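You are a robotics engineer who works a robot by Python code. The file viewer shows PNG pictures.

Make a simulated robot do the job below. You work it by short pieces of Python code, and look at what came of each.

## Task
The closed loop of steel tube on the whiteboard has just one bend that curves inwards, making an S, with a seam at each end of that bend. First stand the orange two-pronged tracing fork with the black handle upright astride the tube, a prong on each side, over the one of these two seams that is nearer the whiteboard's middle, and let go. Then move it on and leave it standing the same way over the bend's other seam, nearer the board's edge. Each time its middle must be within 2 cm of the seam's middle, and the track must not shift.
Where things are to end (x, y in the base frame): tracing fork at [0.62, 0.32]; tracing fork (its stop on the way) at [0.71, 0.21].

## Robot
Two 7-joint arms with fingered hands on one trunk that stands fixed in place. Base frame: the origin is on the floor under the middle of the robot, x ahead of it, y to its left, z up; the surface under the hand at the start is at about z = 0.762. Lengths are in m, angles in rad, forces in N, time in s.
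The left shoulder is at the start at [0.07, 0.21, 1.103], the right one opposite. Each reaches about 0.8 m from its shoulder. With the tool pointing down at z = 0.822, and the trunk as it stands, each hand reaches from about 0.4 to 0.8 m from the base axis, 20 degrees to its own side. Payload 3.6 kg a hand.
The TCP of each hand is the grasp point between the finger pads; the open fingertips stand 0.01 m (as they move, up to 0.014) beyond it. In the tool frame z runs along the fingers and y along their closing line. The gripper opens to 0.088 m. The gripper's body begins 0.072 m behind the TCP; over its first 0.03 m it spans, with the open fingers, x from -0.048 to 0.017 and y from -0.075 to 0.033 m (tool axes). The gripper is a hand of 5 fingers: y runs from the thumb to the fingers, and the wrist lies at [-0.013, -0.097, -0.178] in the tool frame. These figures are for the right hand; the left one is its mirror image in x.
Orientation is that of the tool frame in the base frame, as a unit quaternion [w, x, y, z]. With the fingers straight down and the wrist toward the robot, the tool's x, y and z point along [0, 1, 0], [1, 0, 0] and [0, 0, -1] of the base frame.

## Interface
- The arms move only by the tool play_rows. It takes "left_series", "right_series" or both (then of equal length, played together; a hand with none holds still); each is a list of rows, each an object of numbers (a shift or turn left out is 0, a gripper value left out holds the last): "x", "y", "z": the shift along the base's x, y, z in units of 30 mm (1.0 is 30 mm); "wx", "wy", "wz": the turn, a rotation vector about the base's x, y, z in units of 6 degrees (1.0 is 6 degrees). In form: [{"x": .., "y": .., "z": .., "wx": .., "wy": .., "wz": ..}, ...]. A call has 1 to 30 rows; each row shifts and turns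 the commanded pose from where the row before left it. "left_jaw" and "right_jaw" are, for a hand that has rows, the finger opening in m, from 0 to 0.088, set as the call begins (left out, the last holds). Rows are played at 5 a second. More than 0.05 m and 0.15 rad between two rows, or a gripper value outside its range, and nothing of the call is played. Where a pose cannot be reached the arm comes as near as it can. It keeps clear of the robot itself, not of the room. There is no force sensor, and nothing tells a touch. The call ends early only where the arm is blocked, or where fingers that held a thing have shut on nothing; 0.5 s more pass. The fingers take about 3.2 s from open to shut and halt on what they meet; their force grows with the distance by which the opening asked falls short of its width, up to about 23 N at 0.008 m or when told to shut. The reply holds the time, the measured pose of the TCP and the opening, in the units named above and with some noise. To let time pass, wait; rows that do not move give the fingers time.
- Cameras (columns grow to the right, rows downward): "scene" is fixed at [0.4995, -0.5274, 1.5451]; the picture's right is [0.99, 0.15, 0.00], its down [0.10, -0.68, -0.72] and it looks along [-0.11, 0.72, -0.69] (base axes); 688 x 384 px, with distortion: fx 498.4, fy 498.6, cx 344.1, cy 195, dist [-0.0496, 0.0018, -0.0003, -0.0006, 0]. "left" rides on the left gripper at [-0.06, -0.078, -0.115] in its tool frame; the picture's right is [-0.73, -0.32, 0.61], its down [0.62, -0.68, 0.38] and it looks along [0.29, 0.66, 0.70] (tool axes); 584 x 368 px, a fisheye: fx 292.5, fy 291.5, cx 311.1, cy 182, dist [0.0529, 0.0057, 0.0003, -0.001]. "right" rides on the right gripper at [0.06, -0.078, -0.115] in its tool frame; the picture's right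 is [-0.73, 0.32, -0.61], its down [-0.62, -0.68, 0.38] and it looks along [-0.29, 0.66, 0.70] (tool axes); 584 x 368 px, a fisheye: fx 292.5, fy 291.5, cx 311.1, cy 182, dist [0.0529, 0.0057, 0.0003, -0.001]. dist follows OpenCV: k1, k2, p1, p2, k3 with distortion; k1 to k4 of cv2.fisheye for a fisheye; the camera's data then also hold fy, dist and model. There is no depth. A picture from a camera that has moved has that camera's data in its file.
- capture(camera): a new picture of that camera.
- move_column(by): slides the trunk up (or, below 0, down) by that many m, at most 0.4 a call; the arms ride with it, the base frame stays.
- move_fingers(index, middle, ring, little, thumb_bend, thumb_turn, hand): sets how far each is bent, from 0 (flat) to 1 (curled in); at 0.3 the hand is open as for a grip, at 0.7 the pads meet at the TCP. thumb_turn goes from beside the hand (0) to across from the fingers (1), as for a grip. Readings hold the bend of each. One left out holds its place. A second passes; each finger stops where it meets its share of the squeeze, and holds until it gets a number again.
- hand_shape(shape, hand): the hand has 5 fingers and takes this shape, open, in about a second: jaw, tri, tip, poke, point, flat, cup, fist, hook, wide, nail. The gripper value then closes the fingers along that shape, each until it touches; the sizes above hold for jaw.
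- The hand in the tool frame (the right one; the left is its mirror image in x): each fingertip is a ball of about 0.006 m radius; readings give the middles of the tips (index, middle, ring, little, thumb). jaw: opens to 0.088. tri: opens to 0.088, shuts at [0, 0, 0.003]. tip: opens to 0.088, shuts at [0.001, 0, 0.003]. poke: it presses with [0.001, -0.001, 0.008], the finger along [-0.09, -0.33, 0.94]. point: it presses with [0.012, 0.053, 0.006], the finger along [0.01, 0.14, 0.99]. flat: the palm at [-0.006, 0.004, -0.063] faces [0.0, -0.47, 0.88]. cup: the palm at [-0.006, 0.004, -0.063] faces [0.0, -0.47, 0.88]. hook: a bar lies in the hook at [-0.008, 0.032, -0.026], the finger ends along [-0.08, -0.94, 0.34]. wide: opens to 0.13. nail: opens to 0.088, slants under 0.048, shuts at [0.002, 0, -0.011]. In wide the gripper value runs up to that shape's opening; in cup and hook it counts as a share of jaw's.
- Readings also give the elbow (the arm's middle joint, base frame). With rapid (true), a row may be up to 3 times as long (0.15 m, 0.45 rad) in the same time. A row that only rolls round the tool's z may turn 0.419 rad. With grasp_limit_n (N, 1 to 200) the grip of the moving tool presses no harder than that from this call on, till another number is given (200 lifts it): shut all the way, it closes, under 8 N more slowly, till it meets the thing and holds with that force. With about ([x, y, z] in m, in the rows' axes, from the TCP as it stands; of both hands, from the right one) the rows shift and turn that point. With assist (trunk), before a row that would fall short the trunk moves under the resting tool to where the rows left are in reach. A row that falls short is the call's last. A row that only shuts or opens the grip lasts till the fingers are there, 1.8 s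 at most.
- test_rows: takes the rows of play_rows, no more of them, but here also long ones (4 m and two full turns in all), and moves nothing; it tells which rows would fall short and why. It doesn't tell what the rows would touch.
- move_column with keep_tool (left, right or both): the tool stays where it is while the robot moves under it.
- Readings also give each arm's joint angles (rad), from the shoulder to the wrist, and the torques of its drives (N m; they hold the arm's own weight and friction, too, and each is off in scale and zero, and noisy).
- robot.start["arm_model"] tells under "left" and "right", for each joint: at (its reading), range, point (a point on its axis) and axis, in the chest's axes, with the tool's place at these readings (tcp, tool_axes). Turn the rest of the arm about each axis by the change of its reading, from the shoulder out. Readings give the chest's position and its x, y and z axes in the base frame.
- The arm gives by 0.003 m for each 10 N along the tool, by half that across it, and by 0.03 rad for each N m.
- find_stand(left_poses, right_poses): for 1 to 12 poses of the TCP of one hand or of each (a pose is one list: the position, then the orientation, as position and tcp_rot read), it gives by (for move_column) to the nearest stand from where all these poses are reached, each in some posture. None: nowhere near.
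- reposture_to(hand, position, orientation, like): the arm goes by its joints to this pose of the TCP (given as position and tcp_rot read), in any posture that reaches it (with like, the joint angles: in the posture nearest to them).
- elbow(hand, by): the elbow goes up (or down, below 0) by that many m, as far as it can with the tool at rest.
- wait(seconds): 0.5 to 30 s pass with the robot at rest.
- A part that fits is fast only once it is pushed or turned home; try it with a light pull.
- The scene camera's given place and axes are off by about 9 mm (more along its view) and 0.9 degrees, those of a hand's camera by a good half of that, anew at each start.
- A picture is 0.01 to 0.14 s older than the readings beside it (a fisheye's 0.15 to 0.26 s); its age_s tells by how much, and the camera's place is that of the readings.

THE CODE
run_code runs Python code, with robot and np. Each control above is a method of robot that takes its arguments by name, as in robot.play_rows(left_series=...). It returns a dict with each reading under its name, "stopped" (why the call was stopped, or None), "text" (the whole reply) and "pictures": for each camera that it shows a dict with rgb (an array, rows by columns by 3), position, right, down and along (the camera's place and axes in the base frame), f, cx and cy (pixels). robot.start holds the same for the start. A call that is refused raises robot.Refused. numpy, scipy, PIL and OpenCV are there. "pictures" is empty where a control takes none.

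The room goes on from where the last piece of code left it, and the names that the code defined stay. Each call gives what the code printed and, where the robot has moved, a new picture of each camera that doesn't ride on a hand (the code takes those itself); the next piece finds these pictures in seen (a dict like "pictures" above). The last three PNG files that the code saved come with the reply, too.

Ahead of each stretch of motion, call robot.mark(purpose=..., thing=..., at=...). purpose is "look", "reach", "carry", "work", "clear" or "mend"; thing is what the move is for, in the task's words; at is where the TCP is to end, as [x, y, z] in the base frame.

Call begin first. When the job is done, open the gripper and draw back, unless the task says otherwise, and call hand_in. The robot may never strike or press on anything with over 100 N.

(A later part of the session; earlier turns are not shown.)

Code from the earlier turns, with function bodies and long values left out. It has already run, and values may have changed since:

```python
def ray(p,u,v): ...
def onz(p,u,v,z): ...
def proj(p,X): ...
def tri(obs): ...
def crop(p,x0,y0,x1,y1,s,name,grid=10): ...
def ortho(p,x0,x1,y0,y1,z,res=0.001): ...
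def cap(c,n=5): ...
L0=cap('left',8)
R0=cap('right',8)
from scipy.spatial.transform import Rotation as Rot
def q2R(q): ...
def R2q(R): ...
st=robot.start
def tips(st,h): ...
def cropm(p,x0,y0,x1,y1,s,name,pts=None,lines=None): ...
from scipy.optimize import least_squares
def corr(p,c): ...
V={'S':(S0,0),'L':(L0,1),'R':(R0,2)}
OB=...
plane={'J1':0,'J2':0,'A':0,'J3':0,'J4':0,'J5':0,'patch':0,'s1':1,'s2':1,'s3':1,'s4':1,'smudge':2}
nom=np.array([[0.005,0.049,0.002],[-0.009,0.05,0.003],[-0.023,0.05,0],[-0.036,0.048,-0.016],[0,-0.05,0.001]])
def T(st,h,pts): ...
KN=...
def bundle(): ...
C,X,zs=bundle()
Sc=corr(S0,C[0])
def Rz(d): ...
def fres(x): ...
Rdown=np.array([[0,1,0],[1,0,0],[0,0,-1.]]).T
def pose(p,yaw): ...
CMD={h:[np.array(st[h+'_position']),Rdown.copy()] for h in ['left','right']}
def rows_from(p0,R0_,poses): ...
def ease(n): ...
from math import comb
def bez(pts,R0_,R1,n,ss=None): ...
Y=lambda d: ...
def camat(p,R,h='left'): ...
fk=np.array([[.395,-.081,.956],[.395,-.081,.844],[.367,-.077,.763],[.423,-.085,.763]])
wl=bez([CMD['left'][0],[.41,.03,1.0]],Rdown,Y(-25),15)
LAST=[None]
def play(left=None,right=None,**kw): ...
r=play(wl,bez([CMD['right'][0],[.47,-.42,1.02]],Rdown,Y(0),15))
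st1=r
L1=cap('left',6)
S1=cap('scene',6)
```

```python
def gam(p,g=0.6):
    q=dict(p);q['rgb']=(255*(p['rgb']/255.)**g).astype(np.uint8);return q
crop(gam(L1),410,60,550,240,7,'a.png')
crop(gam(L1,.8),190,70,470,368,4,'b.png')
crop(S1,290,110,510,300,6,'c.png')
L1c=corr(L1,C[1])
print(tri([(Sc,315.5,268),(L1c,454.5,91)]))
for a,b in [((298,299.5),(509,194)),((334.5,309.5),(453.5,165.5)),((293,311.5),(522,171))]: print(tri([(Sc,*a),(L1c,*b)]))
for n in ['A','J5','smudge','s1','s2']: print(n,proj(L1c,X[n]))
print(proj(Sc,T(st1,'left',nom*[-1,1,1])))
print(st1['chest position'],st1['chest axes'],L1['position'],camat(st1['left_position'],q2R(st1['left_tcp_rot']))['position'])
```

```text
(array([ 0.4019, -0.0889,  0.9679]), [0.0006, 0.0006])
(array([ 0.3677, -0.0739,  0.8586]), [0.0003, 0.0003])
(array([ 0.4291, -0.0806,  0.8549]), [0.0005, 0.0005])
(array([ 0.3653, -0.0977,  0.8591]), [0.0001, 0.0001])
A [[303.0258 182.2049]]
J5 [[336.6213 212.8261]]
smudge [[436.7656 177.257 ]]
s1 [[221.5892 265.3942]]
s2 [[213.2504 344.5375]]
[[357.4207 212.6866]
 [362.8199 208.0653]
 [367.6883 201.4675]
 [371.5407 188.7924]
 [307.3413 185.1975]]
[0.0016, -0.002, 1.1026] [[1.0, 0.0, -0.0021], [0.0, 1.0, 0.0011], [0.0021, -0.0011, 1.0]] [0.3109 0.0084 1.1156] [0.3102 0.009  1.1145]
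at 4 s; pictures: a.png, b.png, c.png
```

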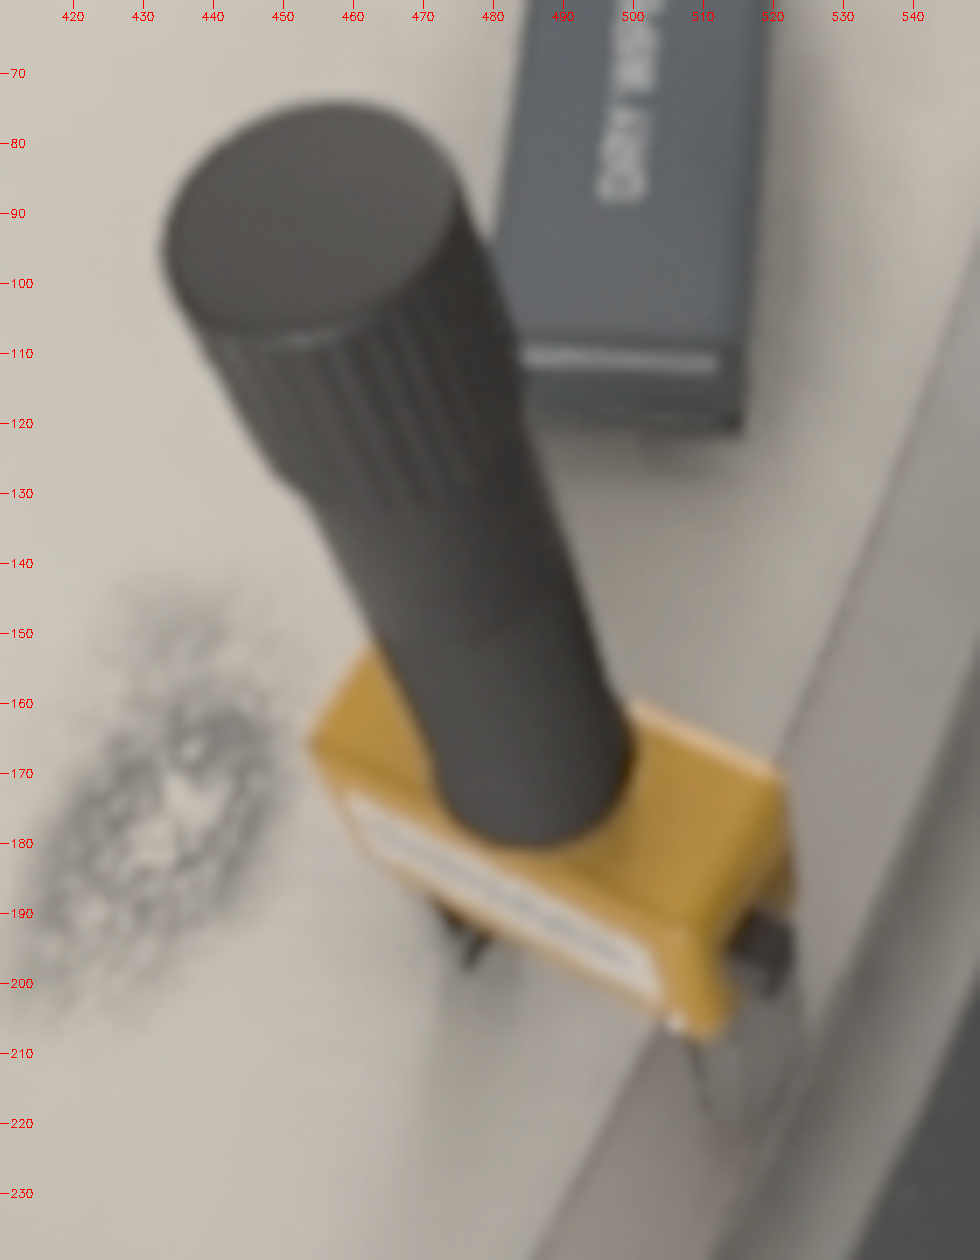

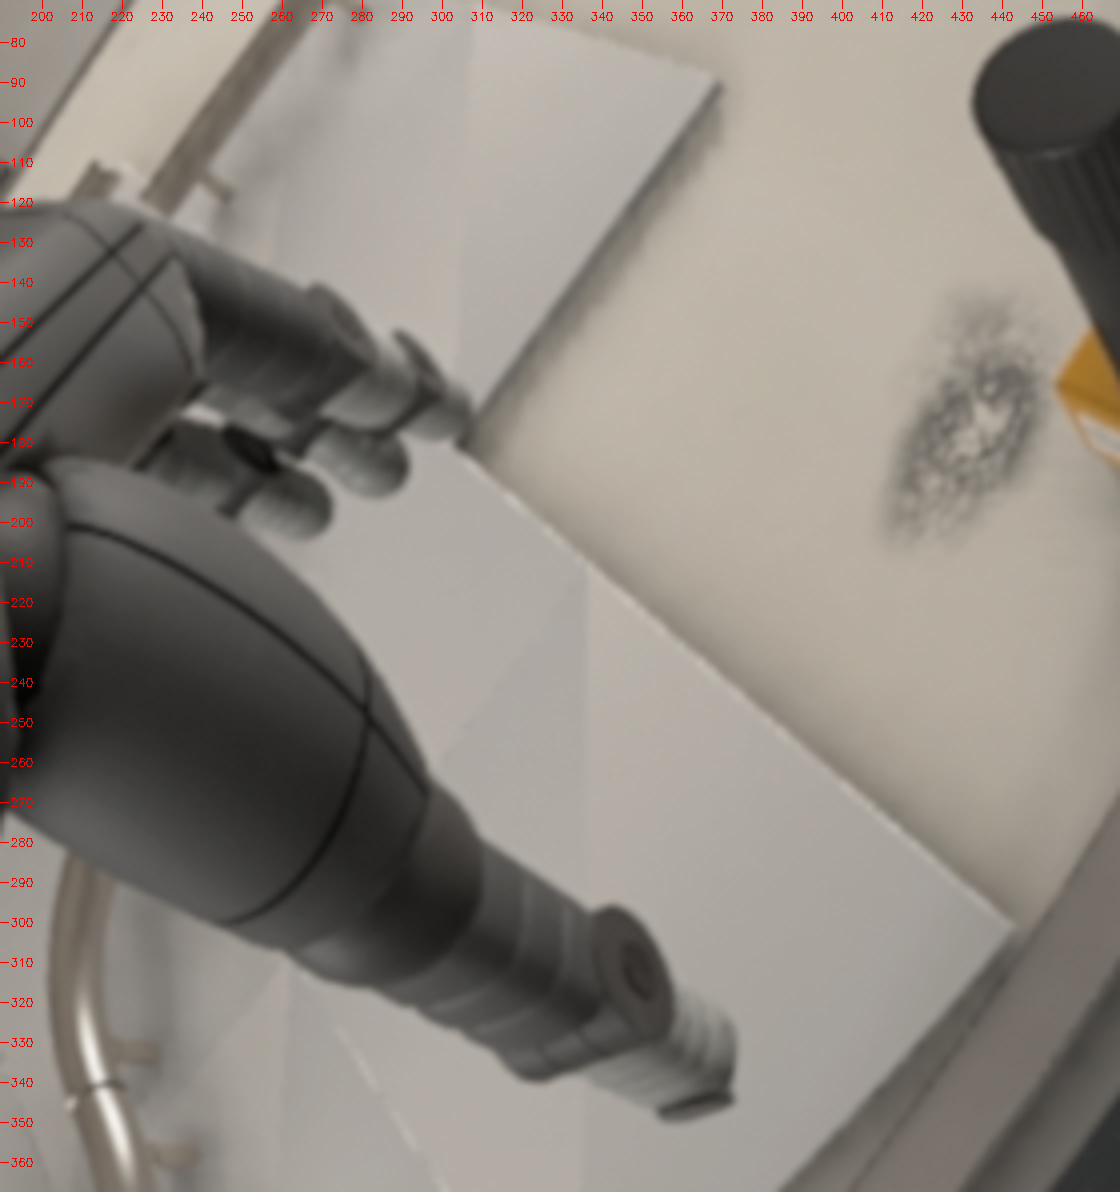

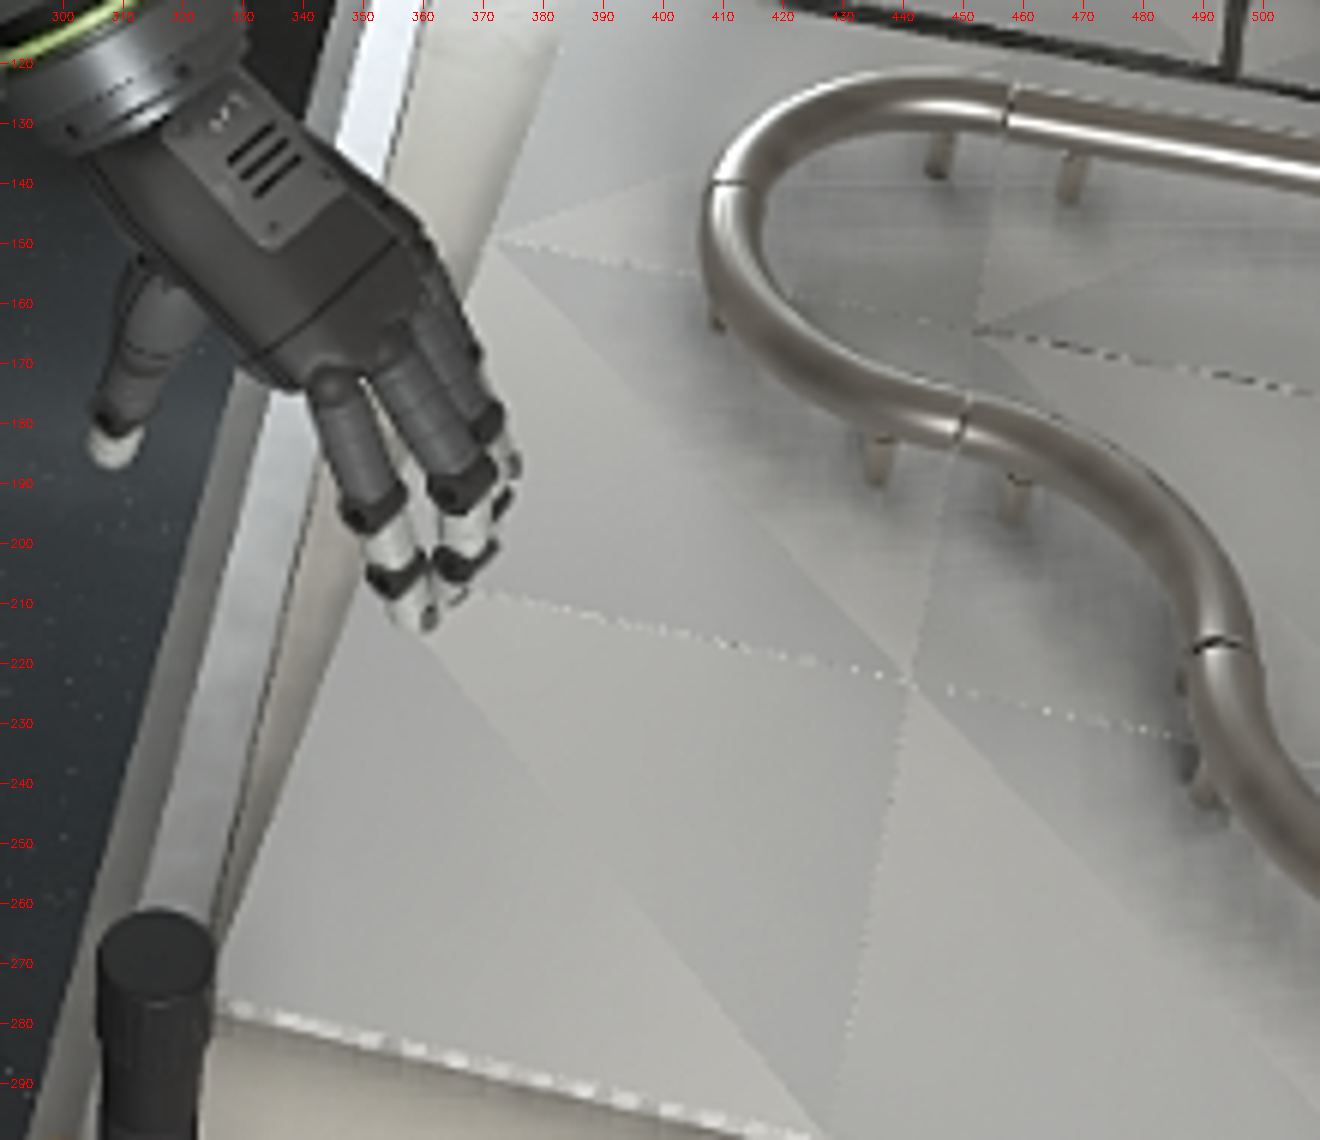

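```python
V['L1']=(L1,1)
for n,uv in {'A':(303.25,180.75),'J5':(336.25,211.25),'smudge':(435.9,175.5),'s2':(213.25,343)}.items(): OB[n]['L1']=uv
OB['s2']['S']=(450.2,179.7)
OB['B']={'L1':(369.25,89.75),'R':(284.9,275.7)};OB['K']={'L1':(443.5,302),'R':(32.5,359.5)}
OB['J6']={'S':(452,164.5),'L':(290.9,228.1)};OB['J7']={'S':(372,149.5),'L':(325.7,359.5)}
OB['top']={'S':(315.6,268),'L1':(454.2,91)}
plane.update(B=0,K=0,J6=0,J7=0)
t1=T(st1,'left',nom*[-1,1,1]);KN+=[('S',t1[0],(358.3,210.7),1.5),('S',t1[4],(308.7,183.3),1.5)]
C,X,zs=bundle();Sc=corr(S1,C[0]);L1c=corr(L1,C[1])
def fork_R(yaw,rx,ry): return Rz(yaw)@Rot.from_euler('xy',[rx,ry],degrees=True).as_matrix()
def fres(x):
    cx,cy,cz,yaw,ry,w,d,h1,h2,H,po,pi,pd=x
    F=lambda p:np.array([cx,cy,cz])+np.array(p)@fork_R(yaw,0,ry).T
    ob=[((-w,d,h2),(298,299.5)),((w,d,h2),(334.5,309.5)),((w,-d,h2),(330.3,321.8)),((-w,-d,h2),(293,311.5)),((-w,-d,h1),(292.7,325)),((w,-d,h1),(329.3,335)),
    ((-po,-pd,0),(293,338.3)),((-pi,-pd,0),(297.5,339.3)),((pi,-pd,0),(323.8,346.8)),((po,-pd,0),(328.5,348)),((-pi,pd,0),(300.5,329.5)),((0,0,H),(315.6,268)),((0,0,h2),(313.6,310.3))]
    ol=[((-w,d,h2),(509,194)),((w,d,h2),(453,165.5)),((-w,-d,h2),(522.5,170.5)),((-w,d,h1),(511.5,209.5)),((w,d,h1),(461.5,182)),((0,0,H),(454.2,91)),((0,0,h2),(486.3,167.8)),((pi,pd,0),(476.5,198.7))]
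    r=[proj(Sc,F(p))[0]-uv for p,uv in ob]+[(proj(L1c,F(p))[0]-uv)*.7 for p,uv in ol]
    return np.r_[np.ravel(r),(F((po,0,0))[2]-zs[2])/0.001]
s=least_squares(fres,[.39,-.085,.764,-8,2,.033,.013,.06,.09,.2,.03,.025,.012],x_scale=[.01,.01,.01,5,5]+[.01]*8);print('\n',s.x,s.cost)
fx=s.x;w,d,h1,h2,H,po,pi_,pd=fx[5:]
def box(x0,x1,y0,y1,z0,z1):
    L=[[(x0,y0,z),(x1,y0,z),(x1,y1,z),(x0,y1,z),(x0,y0,z)] for z in (z0,z1)]
    return L+[[(x,y,z0),(x,y,z1)] for x in (x0,x1) for y in (y0,y1)]
def circ(r,z): return [[(r*np.cos(a),r*np.sin(a),z) for a in np.linspace(0,2*np.pi,25)]]
def fork_lines(p,R):
    Ls=box(-w,w,-d,d,h1,h2)+box(pi_,po,-pd,pd,0,h1)+box(-po,-pi_,-pd,pd,0,h1)+circ(.014,H)+circ(.014,H-.028)+circ(.013,h2)
    return [np.array(p)+np.array(l)@R.T for l in Ls]
F0=(fx[:3],fork_R(fx[3],0,fx[4]))
cropm(gam(L1c),410,60,550,240,6,'a.png',lines=fork_lines(*F0))
cropm(gam(Sc),280,255,345,355,10,'b.png',lines=fork_lines(*F0))
print('top',F0[0]+F0[1]@[0,0,H])
```

```text
cost 18.6594696244512 79 
 [[ 0.001  -0.001   0.0017 -0.0067  0.0107 -0.0185]
 [-0.0023 -0.0023  0.0045 -0.0047 -0.0006 -0.0003]
 [-0.0015 -0.0019  0.0018 -0.0041 -0.0028 -0.0014]] [0.772  0.8133 0.7627] [0.0016 0.0018 0.0019]
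J1 [0.609  0.2187 0.772 ] [0.0016 0.0012 0.0017] {'R': [-0.4, 0.0], 'L': [0.1, -0.0], 'S': [0.5, 0.3]}
J2 [ 0.786  -0.0017  0.772 ] [0.0021 0.0015 0.0017] {'R': [0.1, 0.6], 'L': [-0.2, 0.0], 'S': [0.3, -0.4]}
A [0.6858 0.008  0.7721] [0.0017 0.0012 0.0017] {'R': [0.3, 0.3], 'L': [0.2, 0.2], 'S': [0.4, -0.1], 'L1': [-0.2, 0.4]}
J3 [1.0072 0.1744 0.772 ] [0.0033 0.0024 0.0017] {'R': [-0.2, 0.3], 'S': [0.2, -0.1]}
J4 [0.8086 0.197  0.772 ] [0.0023 0.0016 0.0017] {'R': [-0.8, 0.1], 'L': [0.1, -0.5], 'S': [0.5, 0.1]}
J5 [0.5881 0.0206 0.772 ] [0.0014 0.0011 0.0016] {'R': [1.1, -0.4], 'L': [-0.2, 0.3], 'S': [-0.8, -0.5], 'L1': [0.4, 0.4]}
patch [0.9977 0.0587 0.772 ] [0.0031 0.0021 0.0017] {'R': [-0.0, 0.2], 'S': [0.1, -0.1]}
s1 [0.7079 0.2085 0.8134] [0.0019 0.0013 0.0018] {'R': [0.5, -0.4], 'L': [0.0, 0.3], 'S': [-0.6, 0.3]}
s2 [0.6212 0.3151 0.8133] [0.0017 0.0015 0.0018] {'R': [0.0, -0.2], 'L': [0.4, -0.3], 'L1': [0.1, 0.6], 'S': [0.3, -0.2]}
s3 [0.8003 0.098  0.8134] [0.0022 0.0016 0.0018] {'R': [-0.5, 0.4], 'S': [0.6, 0.1]}
s4 [0.9061 0.1893 0.8132] [0.0027 0.0018 0.0018] {'R': [0.9, -0.3], 'L': [-0.6, -0.0], 'S': [-0.9, 0.2]}
smudge [ 0.4823 -0.0901  0.7627] [0.0013 0.0011 0.0019] {'R': [0.3, -0.1], 'S': [0.2, -0.2], 'L1': [0.4, 0.2]}
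B [ 0.6641 -0.1892  0.7721] [0.002  0.0017 0.0017] {'L1': [0.6, -0.0], 'R': [-0.0, -0.4]}
K [0.3892 0.0408 0.7719] [0.0013 0.001  0.0017] {'L1': [-0.5, -0.7], 'R': [-0.7, 0.5]}
J6 [0.6311 0.4178 0.772 ] [0.002  0.0019 0.0017] {'S': [-0.1, 0.0], 'L': [-0.1, -0.1]}
J7 [0.4351 0.4382 0.772 ] [0.0015 0.0018 0.0017] {'S': [0.0, 0.4], 'L': [-0.1, 0.1]}
top [ 0.402  -0.0899  0.9666] [0.0011 0.0011 0.0014] {'S': [-0.2, 0.1], 'L1': [-0.1, 0.0]}
R [-1.  -0.6] R [-2.1 -0.9] R [-2.4 -0.2] R [ 0.1 -3.4] L [-1.6 -1.5] L [-1.  -2.4] L [-0.4 -0.8] L [-3.8 -2.8] S [-0.4 -0.3] S [ 0.5 -0.4] S [-0.4  1. ] S [-0.8  0.8] 
 [ 0.3926 -0.0894  0.7648 -5.9964  2.8163  0.0312  0.0123  0.0501  0.0904
  0.2017  0.0321  0.0246  0.0094] 1.8711448517004254
top [ 0.4024 -0.0905  0.9662]
at 4 s; pictures: a.png, b.png
```

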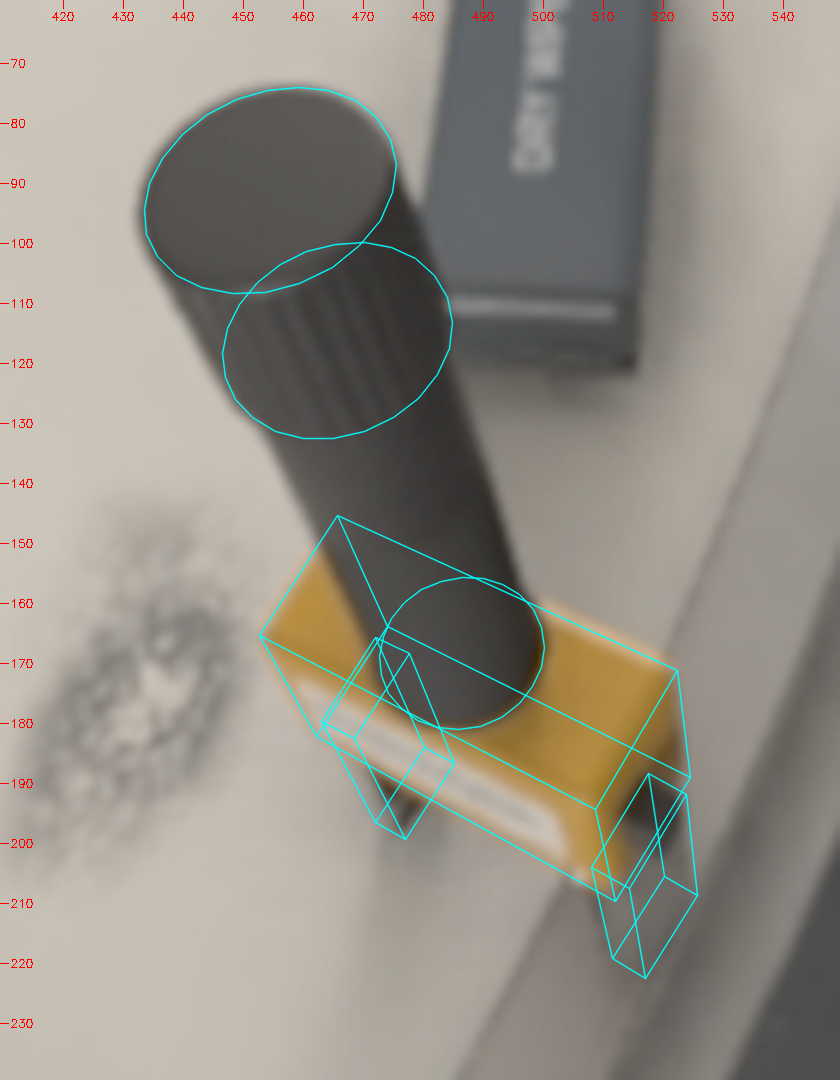

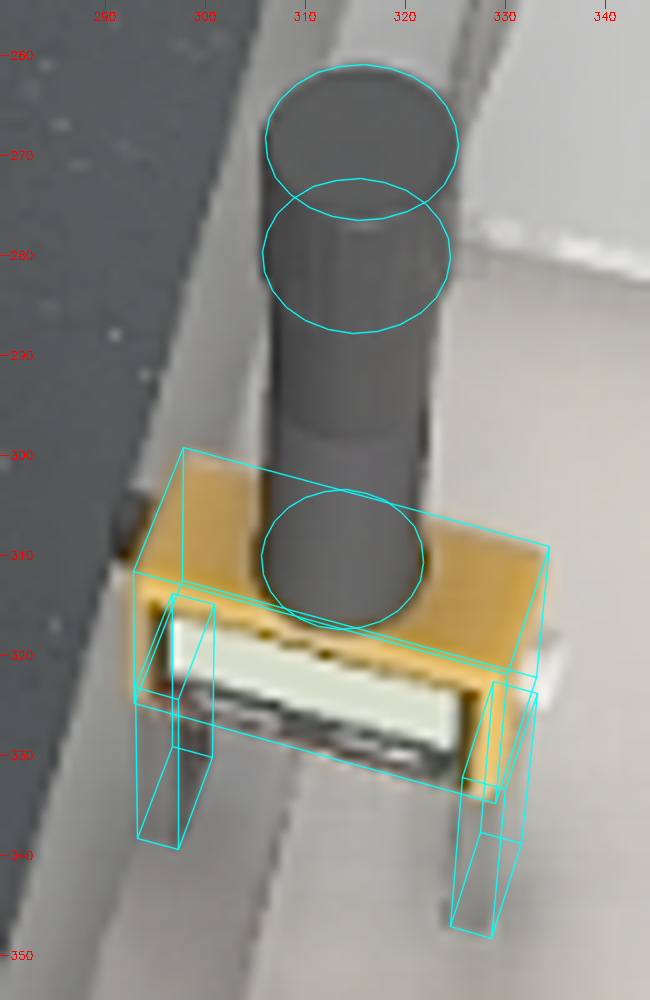

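```python
def camR(p):
    U,_,Vt=np.linalg.svd(np.array([p['right'],p['down'],p['along']]).T);return U@Vt
Rs=[q2R(s_['left_tcp_rot']) for s_ in (st,st1)]
Rtc=Rot.from_matrix([Rs[0].T@camR(L0),Rs[1].T@camR(L1)]).mean().as_matrix()
ptc=np.mean([Rs[0].T@(L0['position']-st['left_position']),Rs[1].T@(L1['position']-st1['left_position'])],0);print(ptc)
def tcp(p):
    R=camR(p)@Rtc.T;return p['position']-R@ptc,R
print(tcp(L1)[0])
CMD['left'][0]=tcp(L1)[0]
lean=F0[1]@Rz(fx[3]).T
Rg=lean@Y(-25)
pg=np.array([0.4022,-0.0902,0.9664])-lean@[0,0,0.016]-Rg@[0.0015,0.0005,0]
print(pg)
p0=CMD['left'][0]
wl=bez([p0,[.406,-.04,1.01],[.404,-.091,1.01],pg],CMD['left'][1],Rg,13)
print(robot.test_rows(left_series=rows_from(*CMD['left'],wl))['text'])
robot.mark(purpose='reach',thing='tracing fork',at=pg.tolist())
r=play(wl,left_jaw=0.056);st2=r
L2=cap('left',6);S2=cap('scene',6);print(tcp(L2)[0],r['left_fingertips'])
cropm(gam(corr(L2,C[1])),180,120,480,368,4,'a.png',tips(r,'left'),lines=fork_lines(*F0))
cropm(gam(corr(S2,C[0])),260,215,380,355,7,'b.png',tips(r,'left'),lines=fork_lines(*F0))
```

```text
[-0.0594 -0.0797 -0.1153]
[0.4081 0.0287 1.0001]
[ 0.4003 -0.0913  0.9505]
every row is in reach
left fingertips at the last pose, as now bent (base frame): [[0.442, -0.116, 0.946], [0.449, -0.103, 0.944], [0.455, -0.091, 0.947], [0.459, -0.078, 0.963], [0.355, -0.069, 0.951]]
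left stopped None pos [0.4004, -0.0909, 0.9504] cmd [ 0.4003 -0.0913  0.9505] rot err deg [ 0.27 -0.27  0.24] w 0.0591 
 q [1.991, 0.185, -1.827, 2.07, 1.22, -1.157, 1.595] tau [11.31, 2.31, 6.23, -1.59, -0.57, 0.05, 0.06]
[ 0.4005 -0.0911  0.9495] [[-0.0058, 0.0336, 0.0041], [0.009, 0.0335, 0.0032], [0.0223, 0.0346, -0.0004], [0.0348, 0.0358, -0.0109], [0.0, -0.0355, 0.0026]]
at 7 s; pictures: scene, a.png, b.png
```

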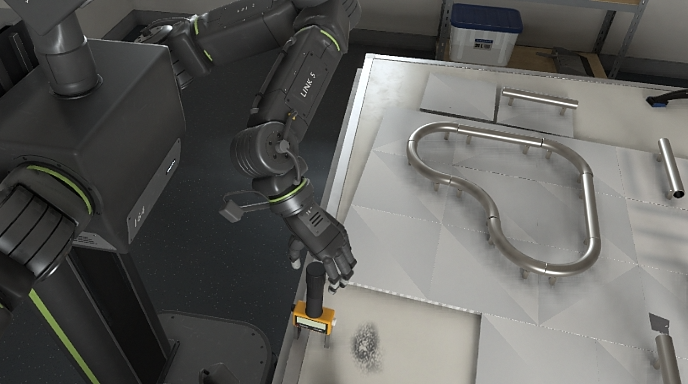

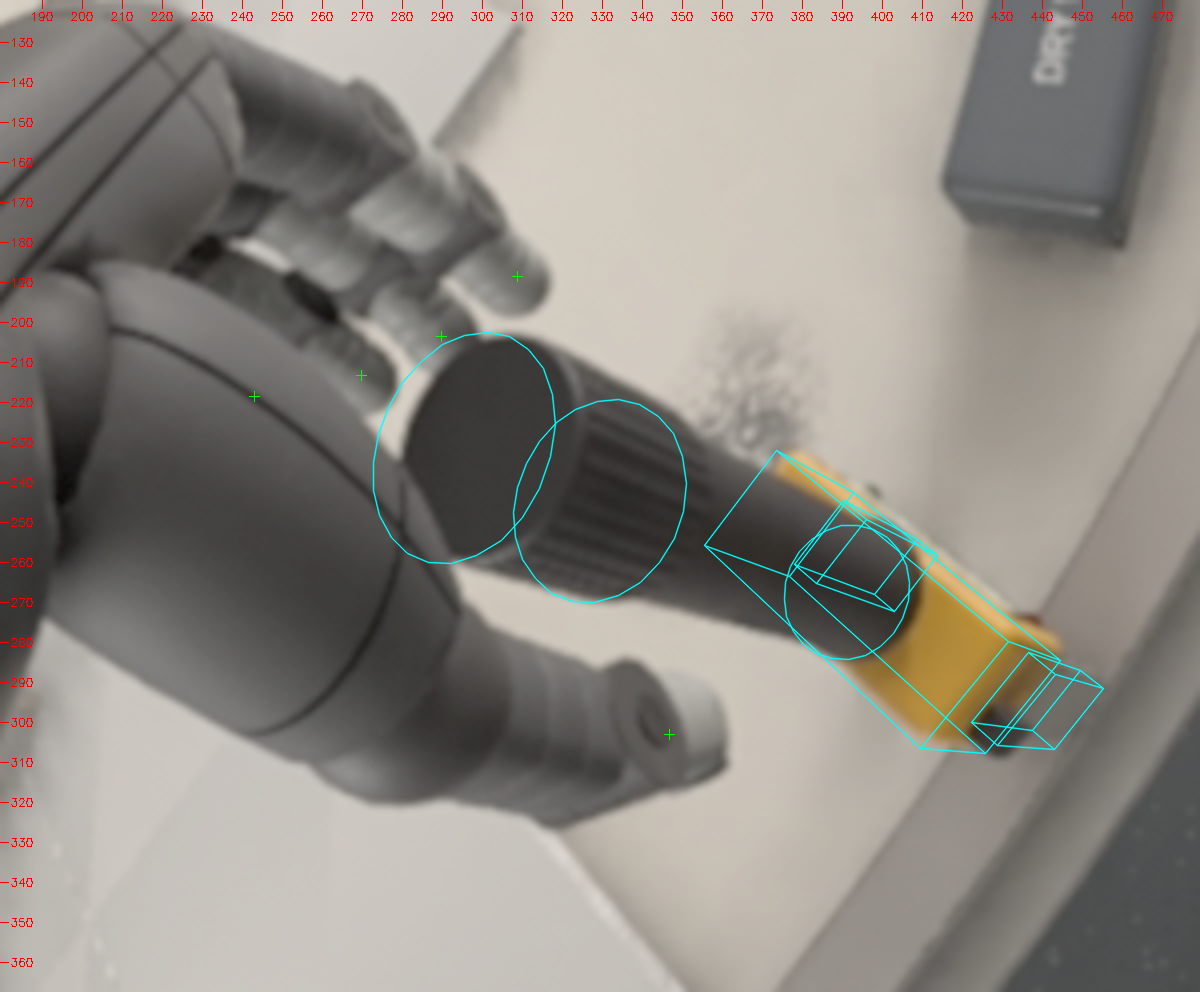

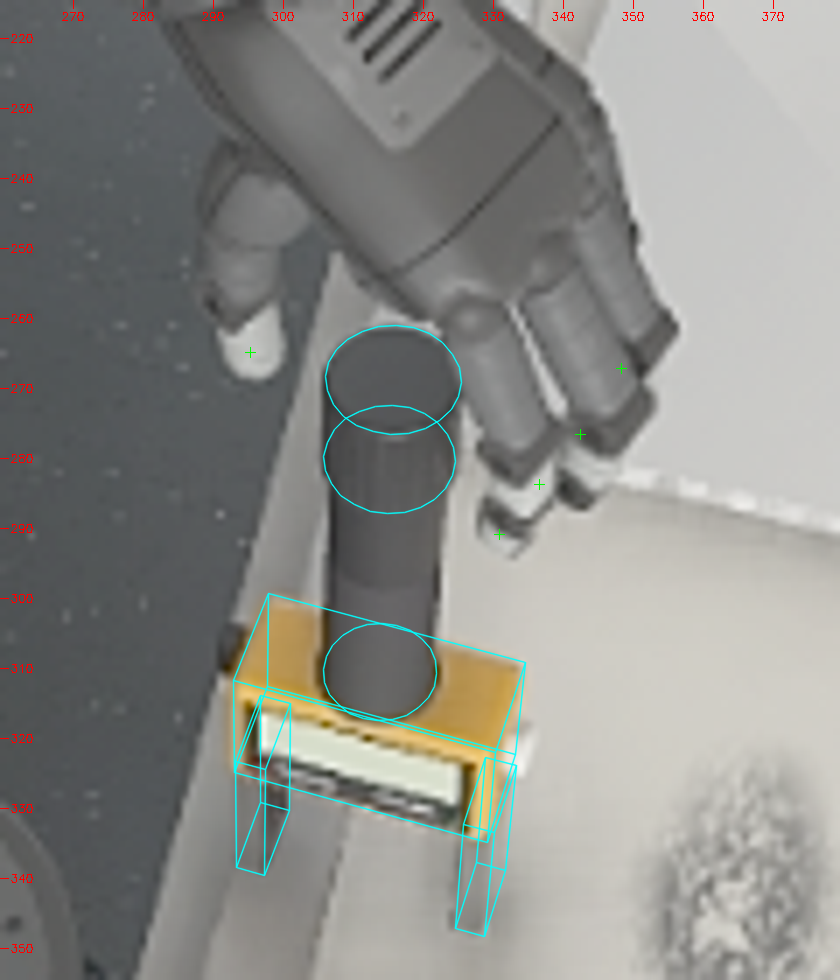

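```python
V['L2']=(L2,1)
OB['top']['L2']=(302.3,231.7);OB['B']['L2']=(309.7,125.2)
t2=tips(st2,'left');KN+=[('S',t2[0],(331.5,290.8),1.2),('S',t2[4],(295.3,264.6),1.2),('L2',t2[0],(308.8,190.3),2.5)]
C,X,zs=bundle()
p2,R2=tcp(L2);print('\ntop in tool',R2.T@(X['top']-p2))
crop(gam(L2),265,110,465,330,5,'a.png')
```

```text
cost 32.47240131242496 89 
 [[ 0.0009  0.0013  0.0009 -0.0043  0.0104 -0.0172]
 [-0.0035 -0.0026  0.0029 -0.0044  0.0021  0.0032]
 [-0.0015 -0.0021  0.0012 -0.0072 -0.0021 -0.0001]] [0.7723 0.8138 0.7625] [0.0015 0.0017 0.0018]
J1 [0.6087 0.2182 0.7723] [0.0015 0.0012 0.0015] {'R': [-0.4, 0.1], 'L': [0.0, -0.1], 'S': [0.5, 0.3]}
J2 [ 0.785  -0.003   0.7723] [0.0019 0.0014 0.0015] {'R': [0.2, 0.7], 'L': [-0.5, 0.1], 'S': [0.2, -0.3]}
A [0.6849 0.0072 0.7723] [0.0016 0.0012 0.0015] {'R': [0.4, 0.4], 'L': [-0.2, 0.3], 'S': [0.3, -0.2], 'L1': [0.2, 0.4]}
J3 [1.0062 0.1727 0.7723] [0.0031 0.0023 0.0016] {'R': [-0.3, 0.2], 'S': [0.2, 0.0]}
J4 [0.808  0.1959 0.7723] [0.0021 0.0016 0.0016] {'R': [-0.8, 0.1], 'L': [0.1, -0.5], 'S': [0.5, 0.1]}
J5 [0.5872 0.02   0.7724] [0.0013 0.001  0.0015] {'R': [1.3, -0.3], 'L': [-0.7, 0.3], 'S': [-1.0, -0.6], 'L1': [0.8, 0.3]}
patch [0.9965 0.0571 0.7723] [0.0029 0.0021 0.0016] {'R': [-0.0, 0.1], 'S': [0.1, -0.1]}
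s1 [0.7074 0.2076 0.8139] [0.0018 0.0013 0.0017] {'R': [0.5, -0.4], 'L': [0.0, 0.3], 'S': [-0.6, 0.2]}
s2 [0.6213 0.3148 0.8138] [0.0016 0.0014 0.0017] {'R': [-0.1, -0.4], 'L': [0.3, -0.4], 'L1': [0.7, 0.6], 'S': [0.5, -0.3]}
s3 [0.7994 0.0969 0.8139] [0.0021 0.0016 0.0017] {'R': [-0.4, 0.4], 'S': [0.5, 0.0]}
s4 [0.9052 0.1876 0.8137] [0.0026 0.0017 0.0017] {'R': [0.9, -0.3], 'L': [-0.6, -0.1], 'S': [-1.0, 0.2]}
smudge [ 0.4814 -0.0903  0.7626] [0.0012 0.001  0.0018] {'R': [0.4, -0.3], 'S': [0.1, -0.4], 'L1': [0.6, 0.2]}
B [ 0.6618 -0.19    0.7722] [0.0018 0.0014 0.0015] {'L1': [1.1, 0.1], 'R': [-0.2, 0.1], 'L2': [-1.4, -0.4]}
K [0.3884 0.0414 0.7722] [0.0012 0.0009 0.0016] {'L1': [-0.3, -0.8], 'R': [-0.8, 0.3]}
J6 [0.6312 0.4178 0.7723] [0.0019 0.0019 0.0016] {'S': [0.0, 0.0], 'L': [0.0, 0.0]}
J7 [0.4348 0.4394 0.7723] [0.0014 0.0017 0.0016] {'S': [0.1, 0.2], 'L': [-0.0, 0.1]}
top [ 0.4015 -0.0915  0.9644] [0.0009 0.0007 0.0011] {'S': [-0.3, 1.4], 'L1': [1.7, 1.3], 'L2': [-1.6, -0.8]}
R [-1.4 -1.3] R [-2.4 -1.7] R [-2.9 -1.1] R [ 0.3 -4.7] L [-0.4 -0.9] L [ 0.3 -1.8] L [ 1.1 -0.2] L [-1.9 -4.3] S [-0.1 -0.9] S [ 0.7 -1.3] S [-0.2  0.6] S [-0.6  0.6] S [-0.3 -0.4] S [ 0.3 -0.2] L2 [ 1.3 -1.4] 
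top in tool [-0.      0.0004 -0.015 ]
at 7 s; pictures: a.png
```

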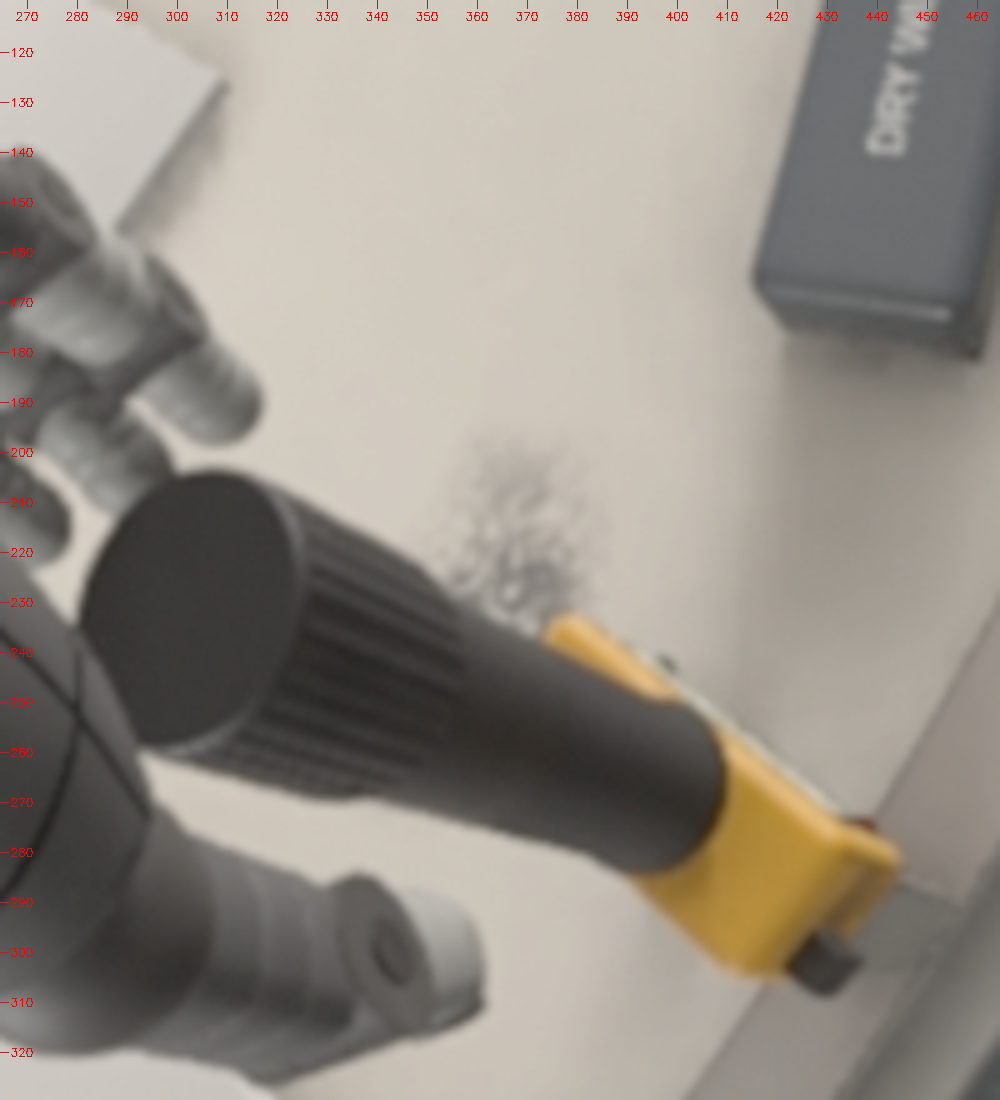

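```python
pg2=CMD['left'][0]+Rg@[-0.002,0,0.003]
robot.mark(purpose='reach',thing='tracing fork',at=pg2.tolist())
r=play([(pg2,Rg)]*7,left_jaw=0.018);st3=r
L3=cap('left',6);S3=cap('scene',6);print(tcp(L3)[0],r['left_fingertips'],r['left_bend'])
cropm(gam(corr(L3,C[1])),230,150,480,340,5,'a.png',tips(r,'left'),lines=fork_lines(*F0))
cropm(gam(corr(S3,C[0])),260,215,380,355,7,'b.png',tips(r,'left'),lines=fork_lines(*F0))
```

```text
left stopped None pos [0.3989, -0.0919, 0.9466] cmd [ 0.3993 -0.0931  0.9475] rot err deg [ 0.15 -0.08  0.09] w 0.0199 
 q [1.984, 0.18, -1.831, 2.068, 1.216, -1.155, 1.599] tau [11.68, 2.22, 7.0, -1.79, -0.54, 0.04, 0.06]
[ 0.3992 -0.0922  0.9476] [[-0.0052, 0.0169, 0.0028], [0.0092, 0.0172, 0.0047], [0.0224, 0.0104, 0.0002], [0.036, 0.0107, -0.0108], [0.0, -0.0195, 0.0029]] [0.6, 0.6, 0.67, 0.67, 0.59, 1.0]
at 9 s; pictures: scene, a.png, b.png
```

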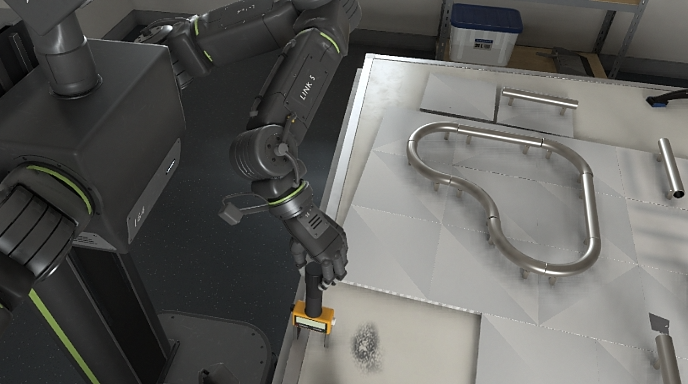

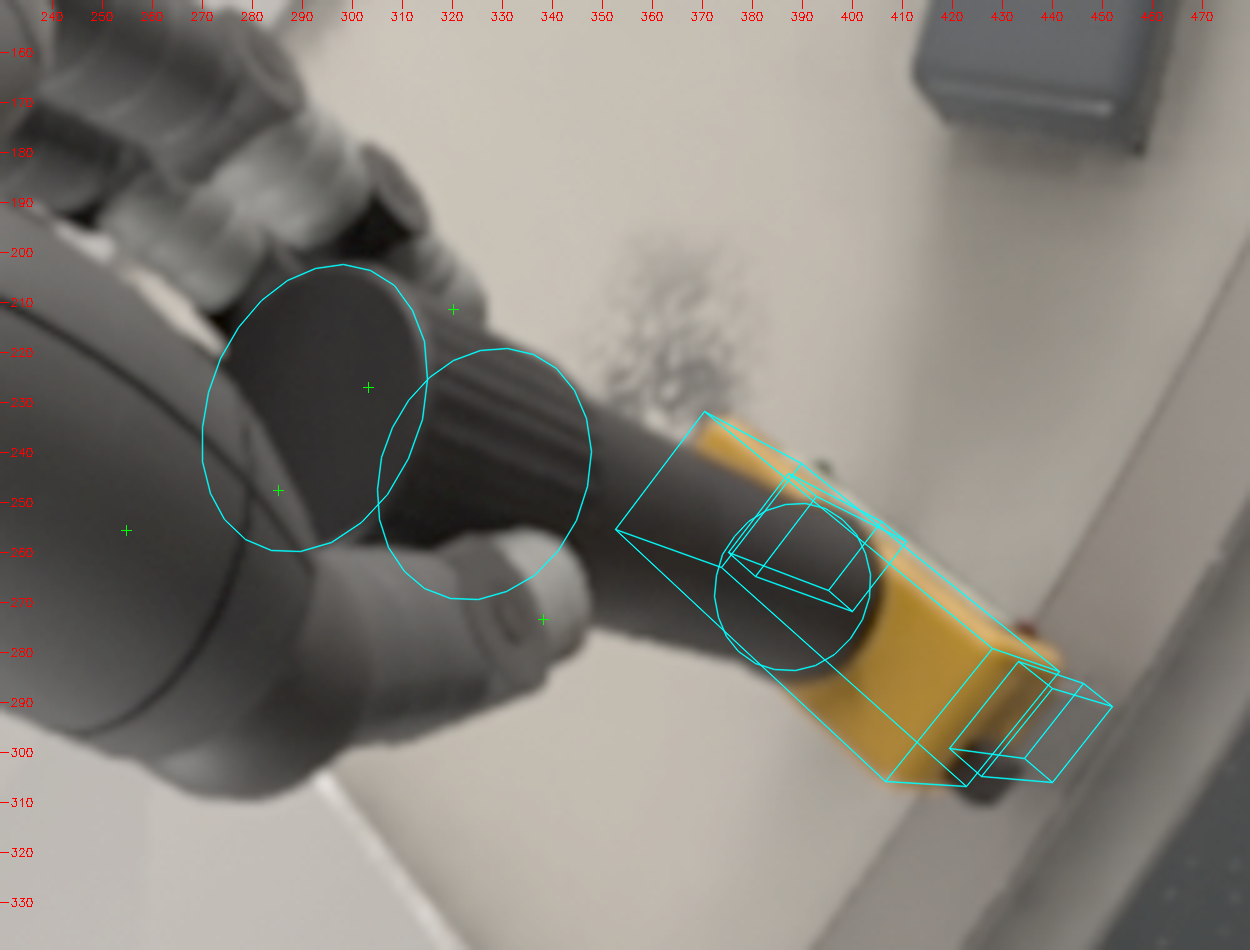

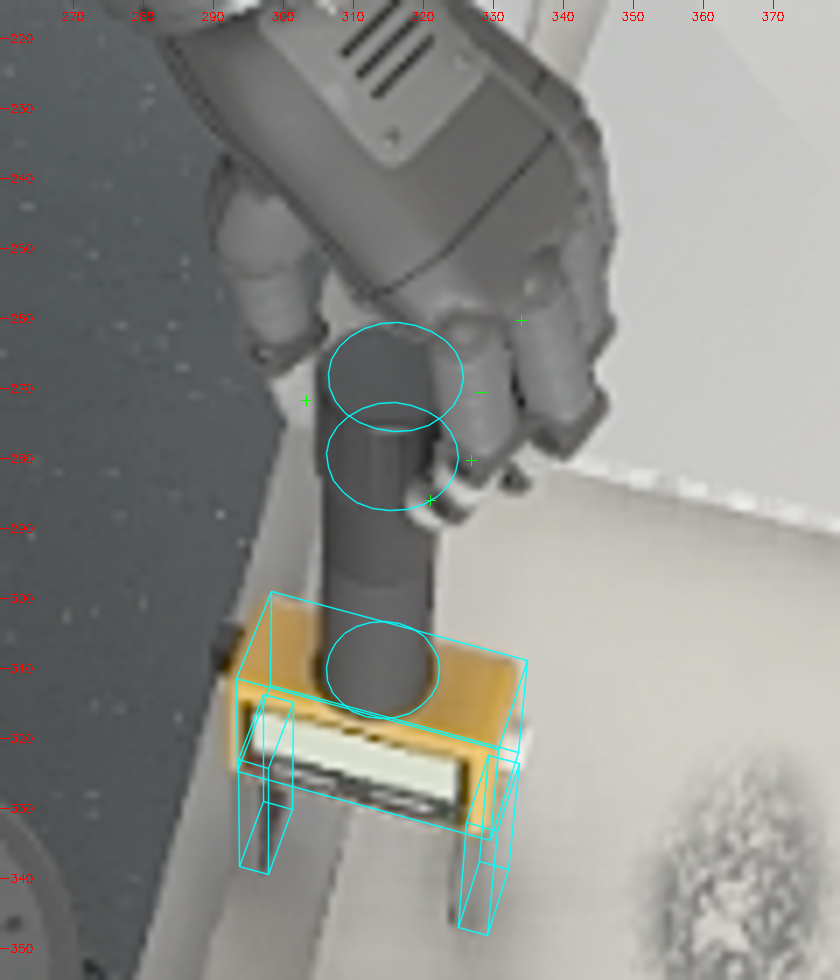

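```python
s1=np.array([0.7078,0.2078]);s2=np.array([0.6205,0.3165])
CMD['left'][0]=tcp(L3)[0]
p0=CMD['left'][0]
ph=np.array([s1[0],s1[1]-0.001,1.025])
wl=bez([p0,p0+[0,0,.06],p0+[.02,.02,.10],[.6,.10,1.04],ph],Rg,Y(-25.3),24)
t=robot.test_rows(left_series=rows_from(*CMD['left'],wl))['text'];print(t)
assert t.startswith('every')
robot.mark(purpose='carry',thing='tracing fork',at=[s1[0],s1[1],0.955])
r=play(wl);st4=r
L4=cap('left',6);S4=cap('scene',8);print(tcp(L4)[0],r['left_fingertips'],r['left_bend'])
p3,R3=tcp(L3);Ft=(R3.T@(F0[0]-p3),R3.T@F0[1]);print(Ft)
def Fw(Lp,Ft):
    p,R=tcp(Lp);return p+R@Ft[0],R@Ft[1]
F4=Fw(L4,Ft);print(F4)
cropm(gam(corr(L4,C[1])),230,150,520,368,5,'a.png',[X['s1']],lines=fork_lines(*F4))
cropm(gam(corr(S4,C[0]),.8),465,90,565,250,7,'b.png',[X['s1']],lines=fork_lines(*F4))
crop(gam(S4,.8),465,90,565,250,7,'c.png')
```

```text
every row is in reach
left fingertips at the last pose, as now bent (base frame): [[0.721, 0.195, 1.021], [0.727, 0.208, 1.02], [0.726, 0.223, 1.024], [0.733, 0.235, 1.034], [0.69, 0.215, 1.021]]
left stopped None pos [0.7081, 0.2083, 1.0252] cmd [0.7078 0.2068 1.025 ] rot err deg [-0.06  0.1  -0.02] w 0.0189 
 q [1.796, 0.527, -1.67, 0.899, 1.765, -1.054, -0.082] tau [17.73, -0.02, 6.48, -0.74, -0.06, 0.71, 0.06]
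[0.7092 0.2071 1.0255] [[-0.0058, 0.0161, 0.0039], [0.009, 0.0157, 0.0026], [0.023, 0.0088, -0.0006], [0.036, 0.0107, -0.0108], [-0.0003, -0.0199, 0.0036]] [0.6, 0.61, 0.68, 0.67, 0.6, 1.0]
(array([0.002 , 0.0015, 0.1829]), array([[ 0.3231,  0.9464,  0.0031],
       [ 0.9464, -0.3231, -0.0009],
       [ 0.0002,  0.0032, -1.    ]]))
(array([0.7115, 0.2085, 0.8426]), array([[ 0.9935,  0.1138,  0.    ],
       [-0.1138,  0.9935,  0.0019],
       [ 0.0002, -0.0019,  1.    ]]))
at 17 s; pictures: scene, a.png, b.png, c.png
```

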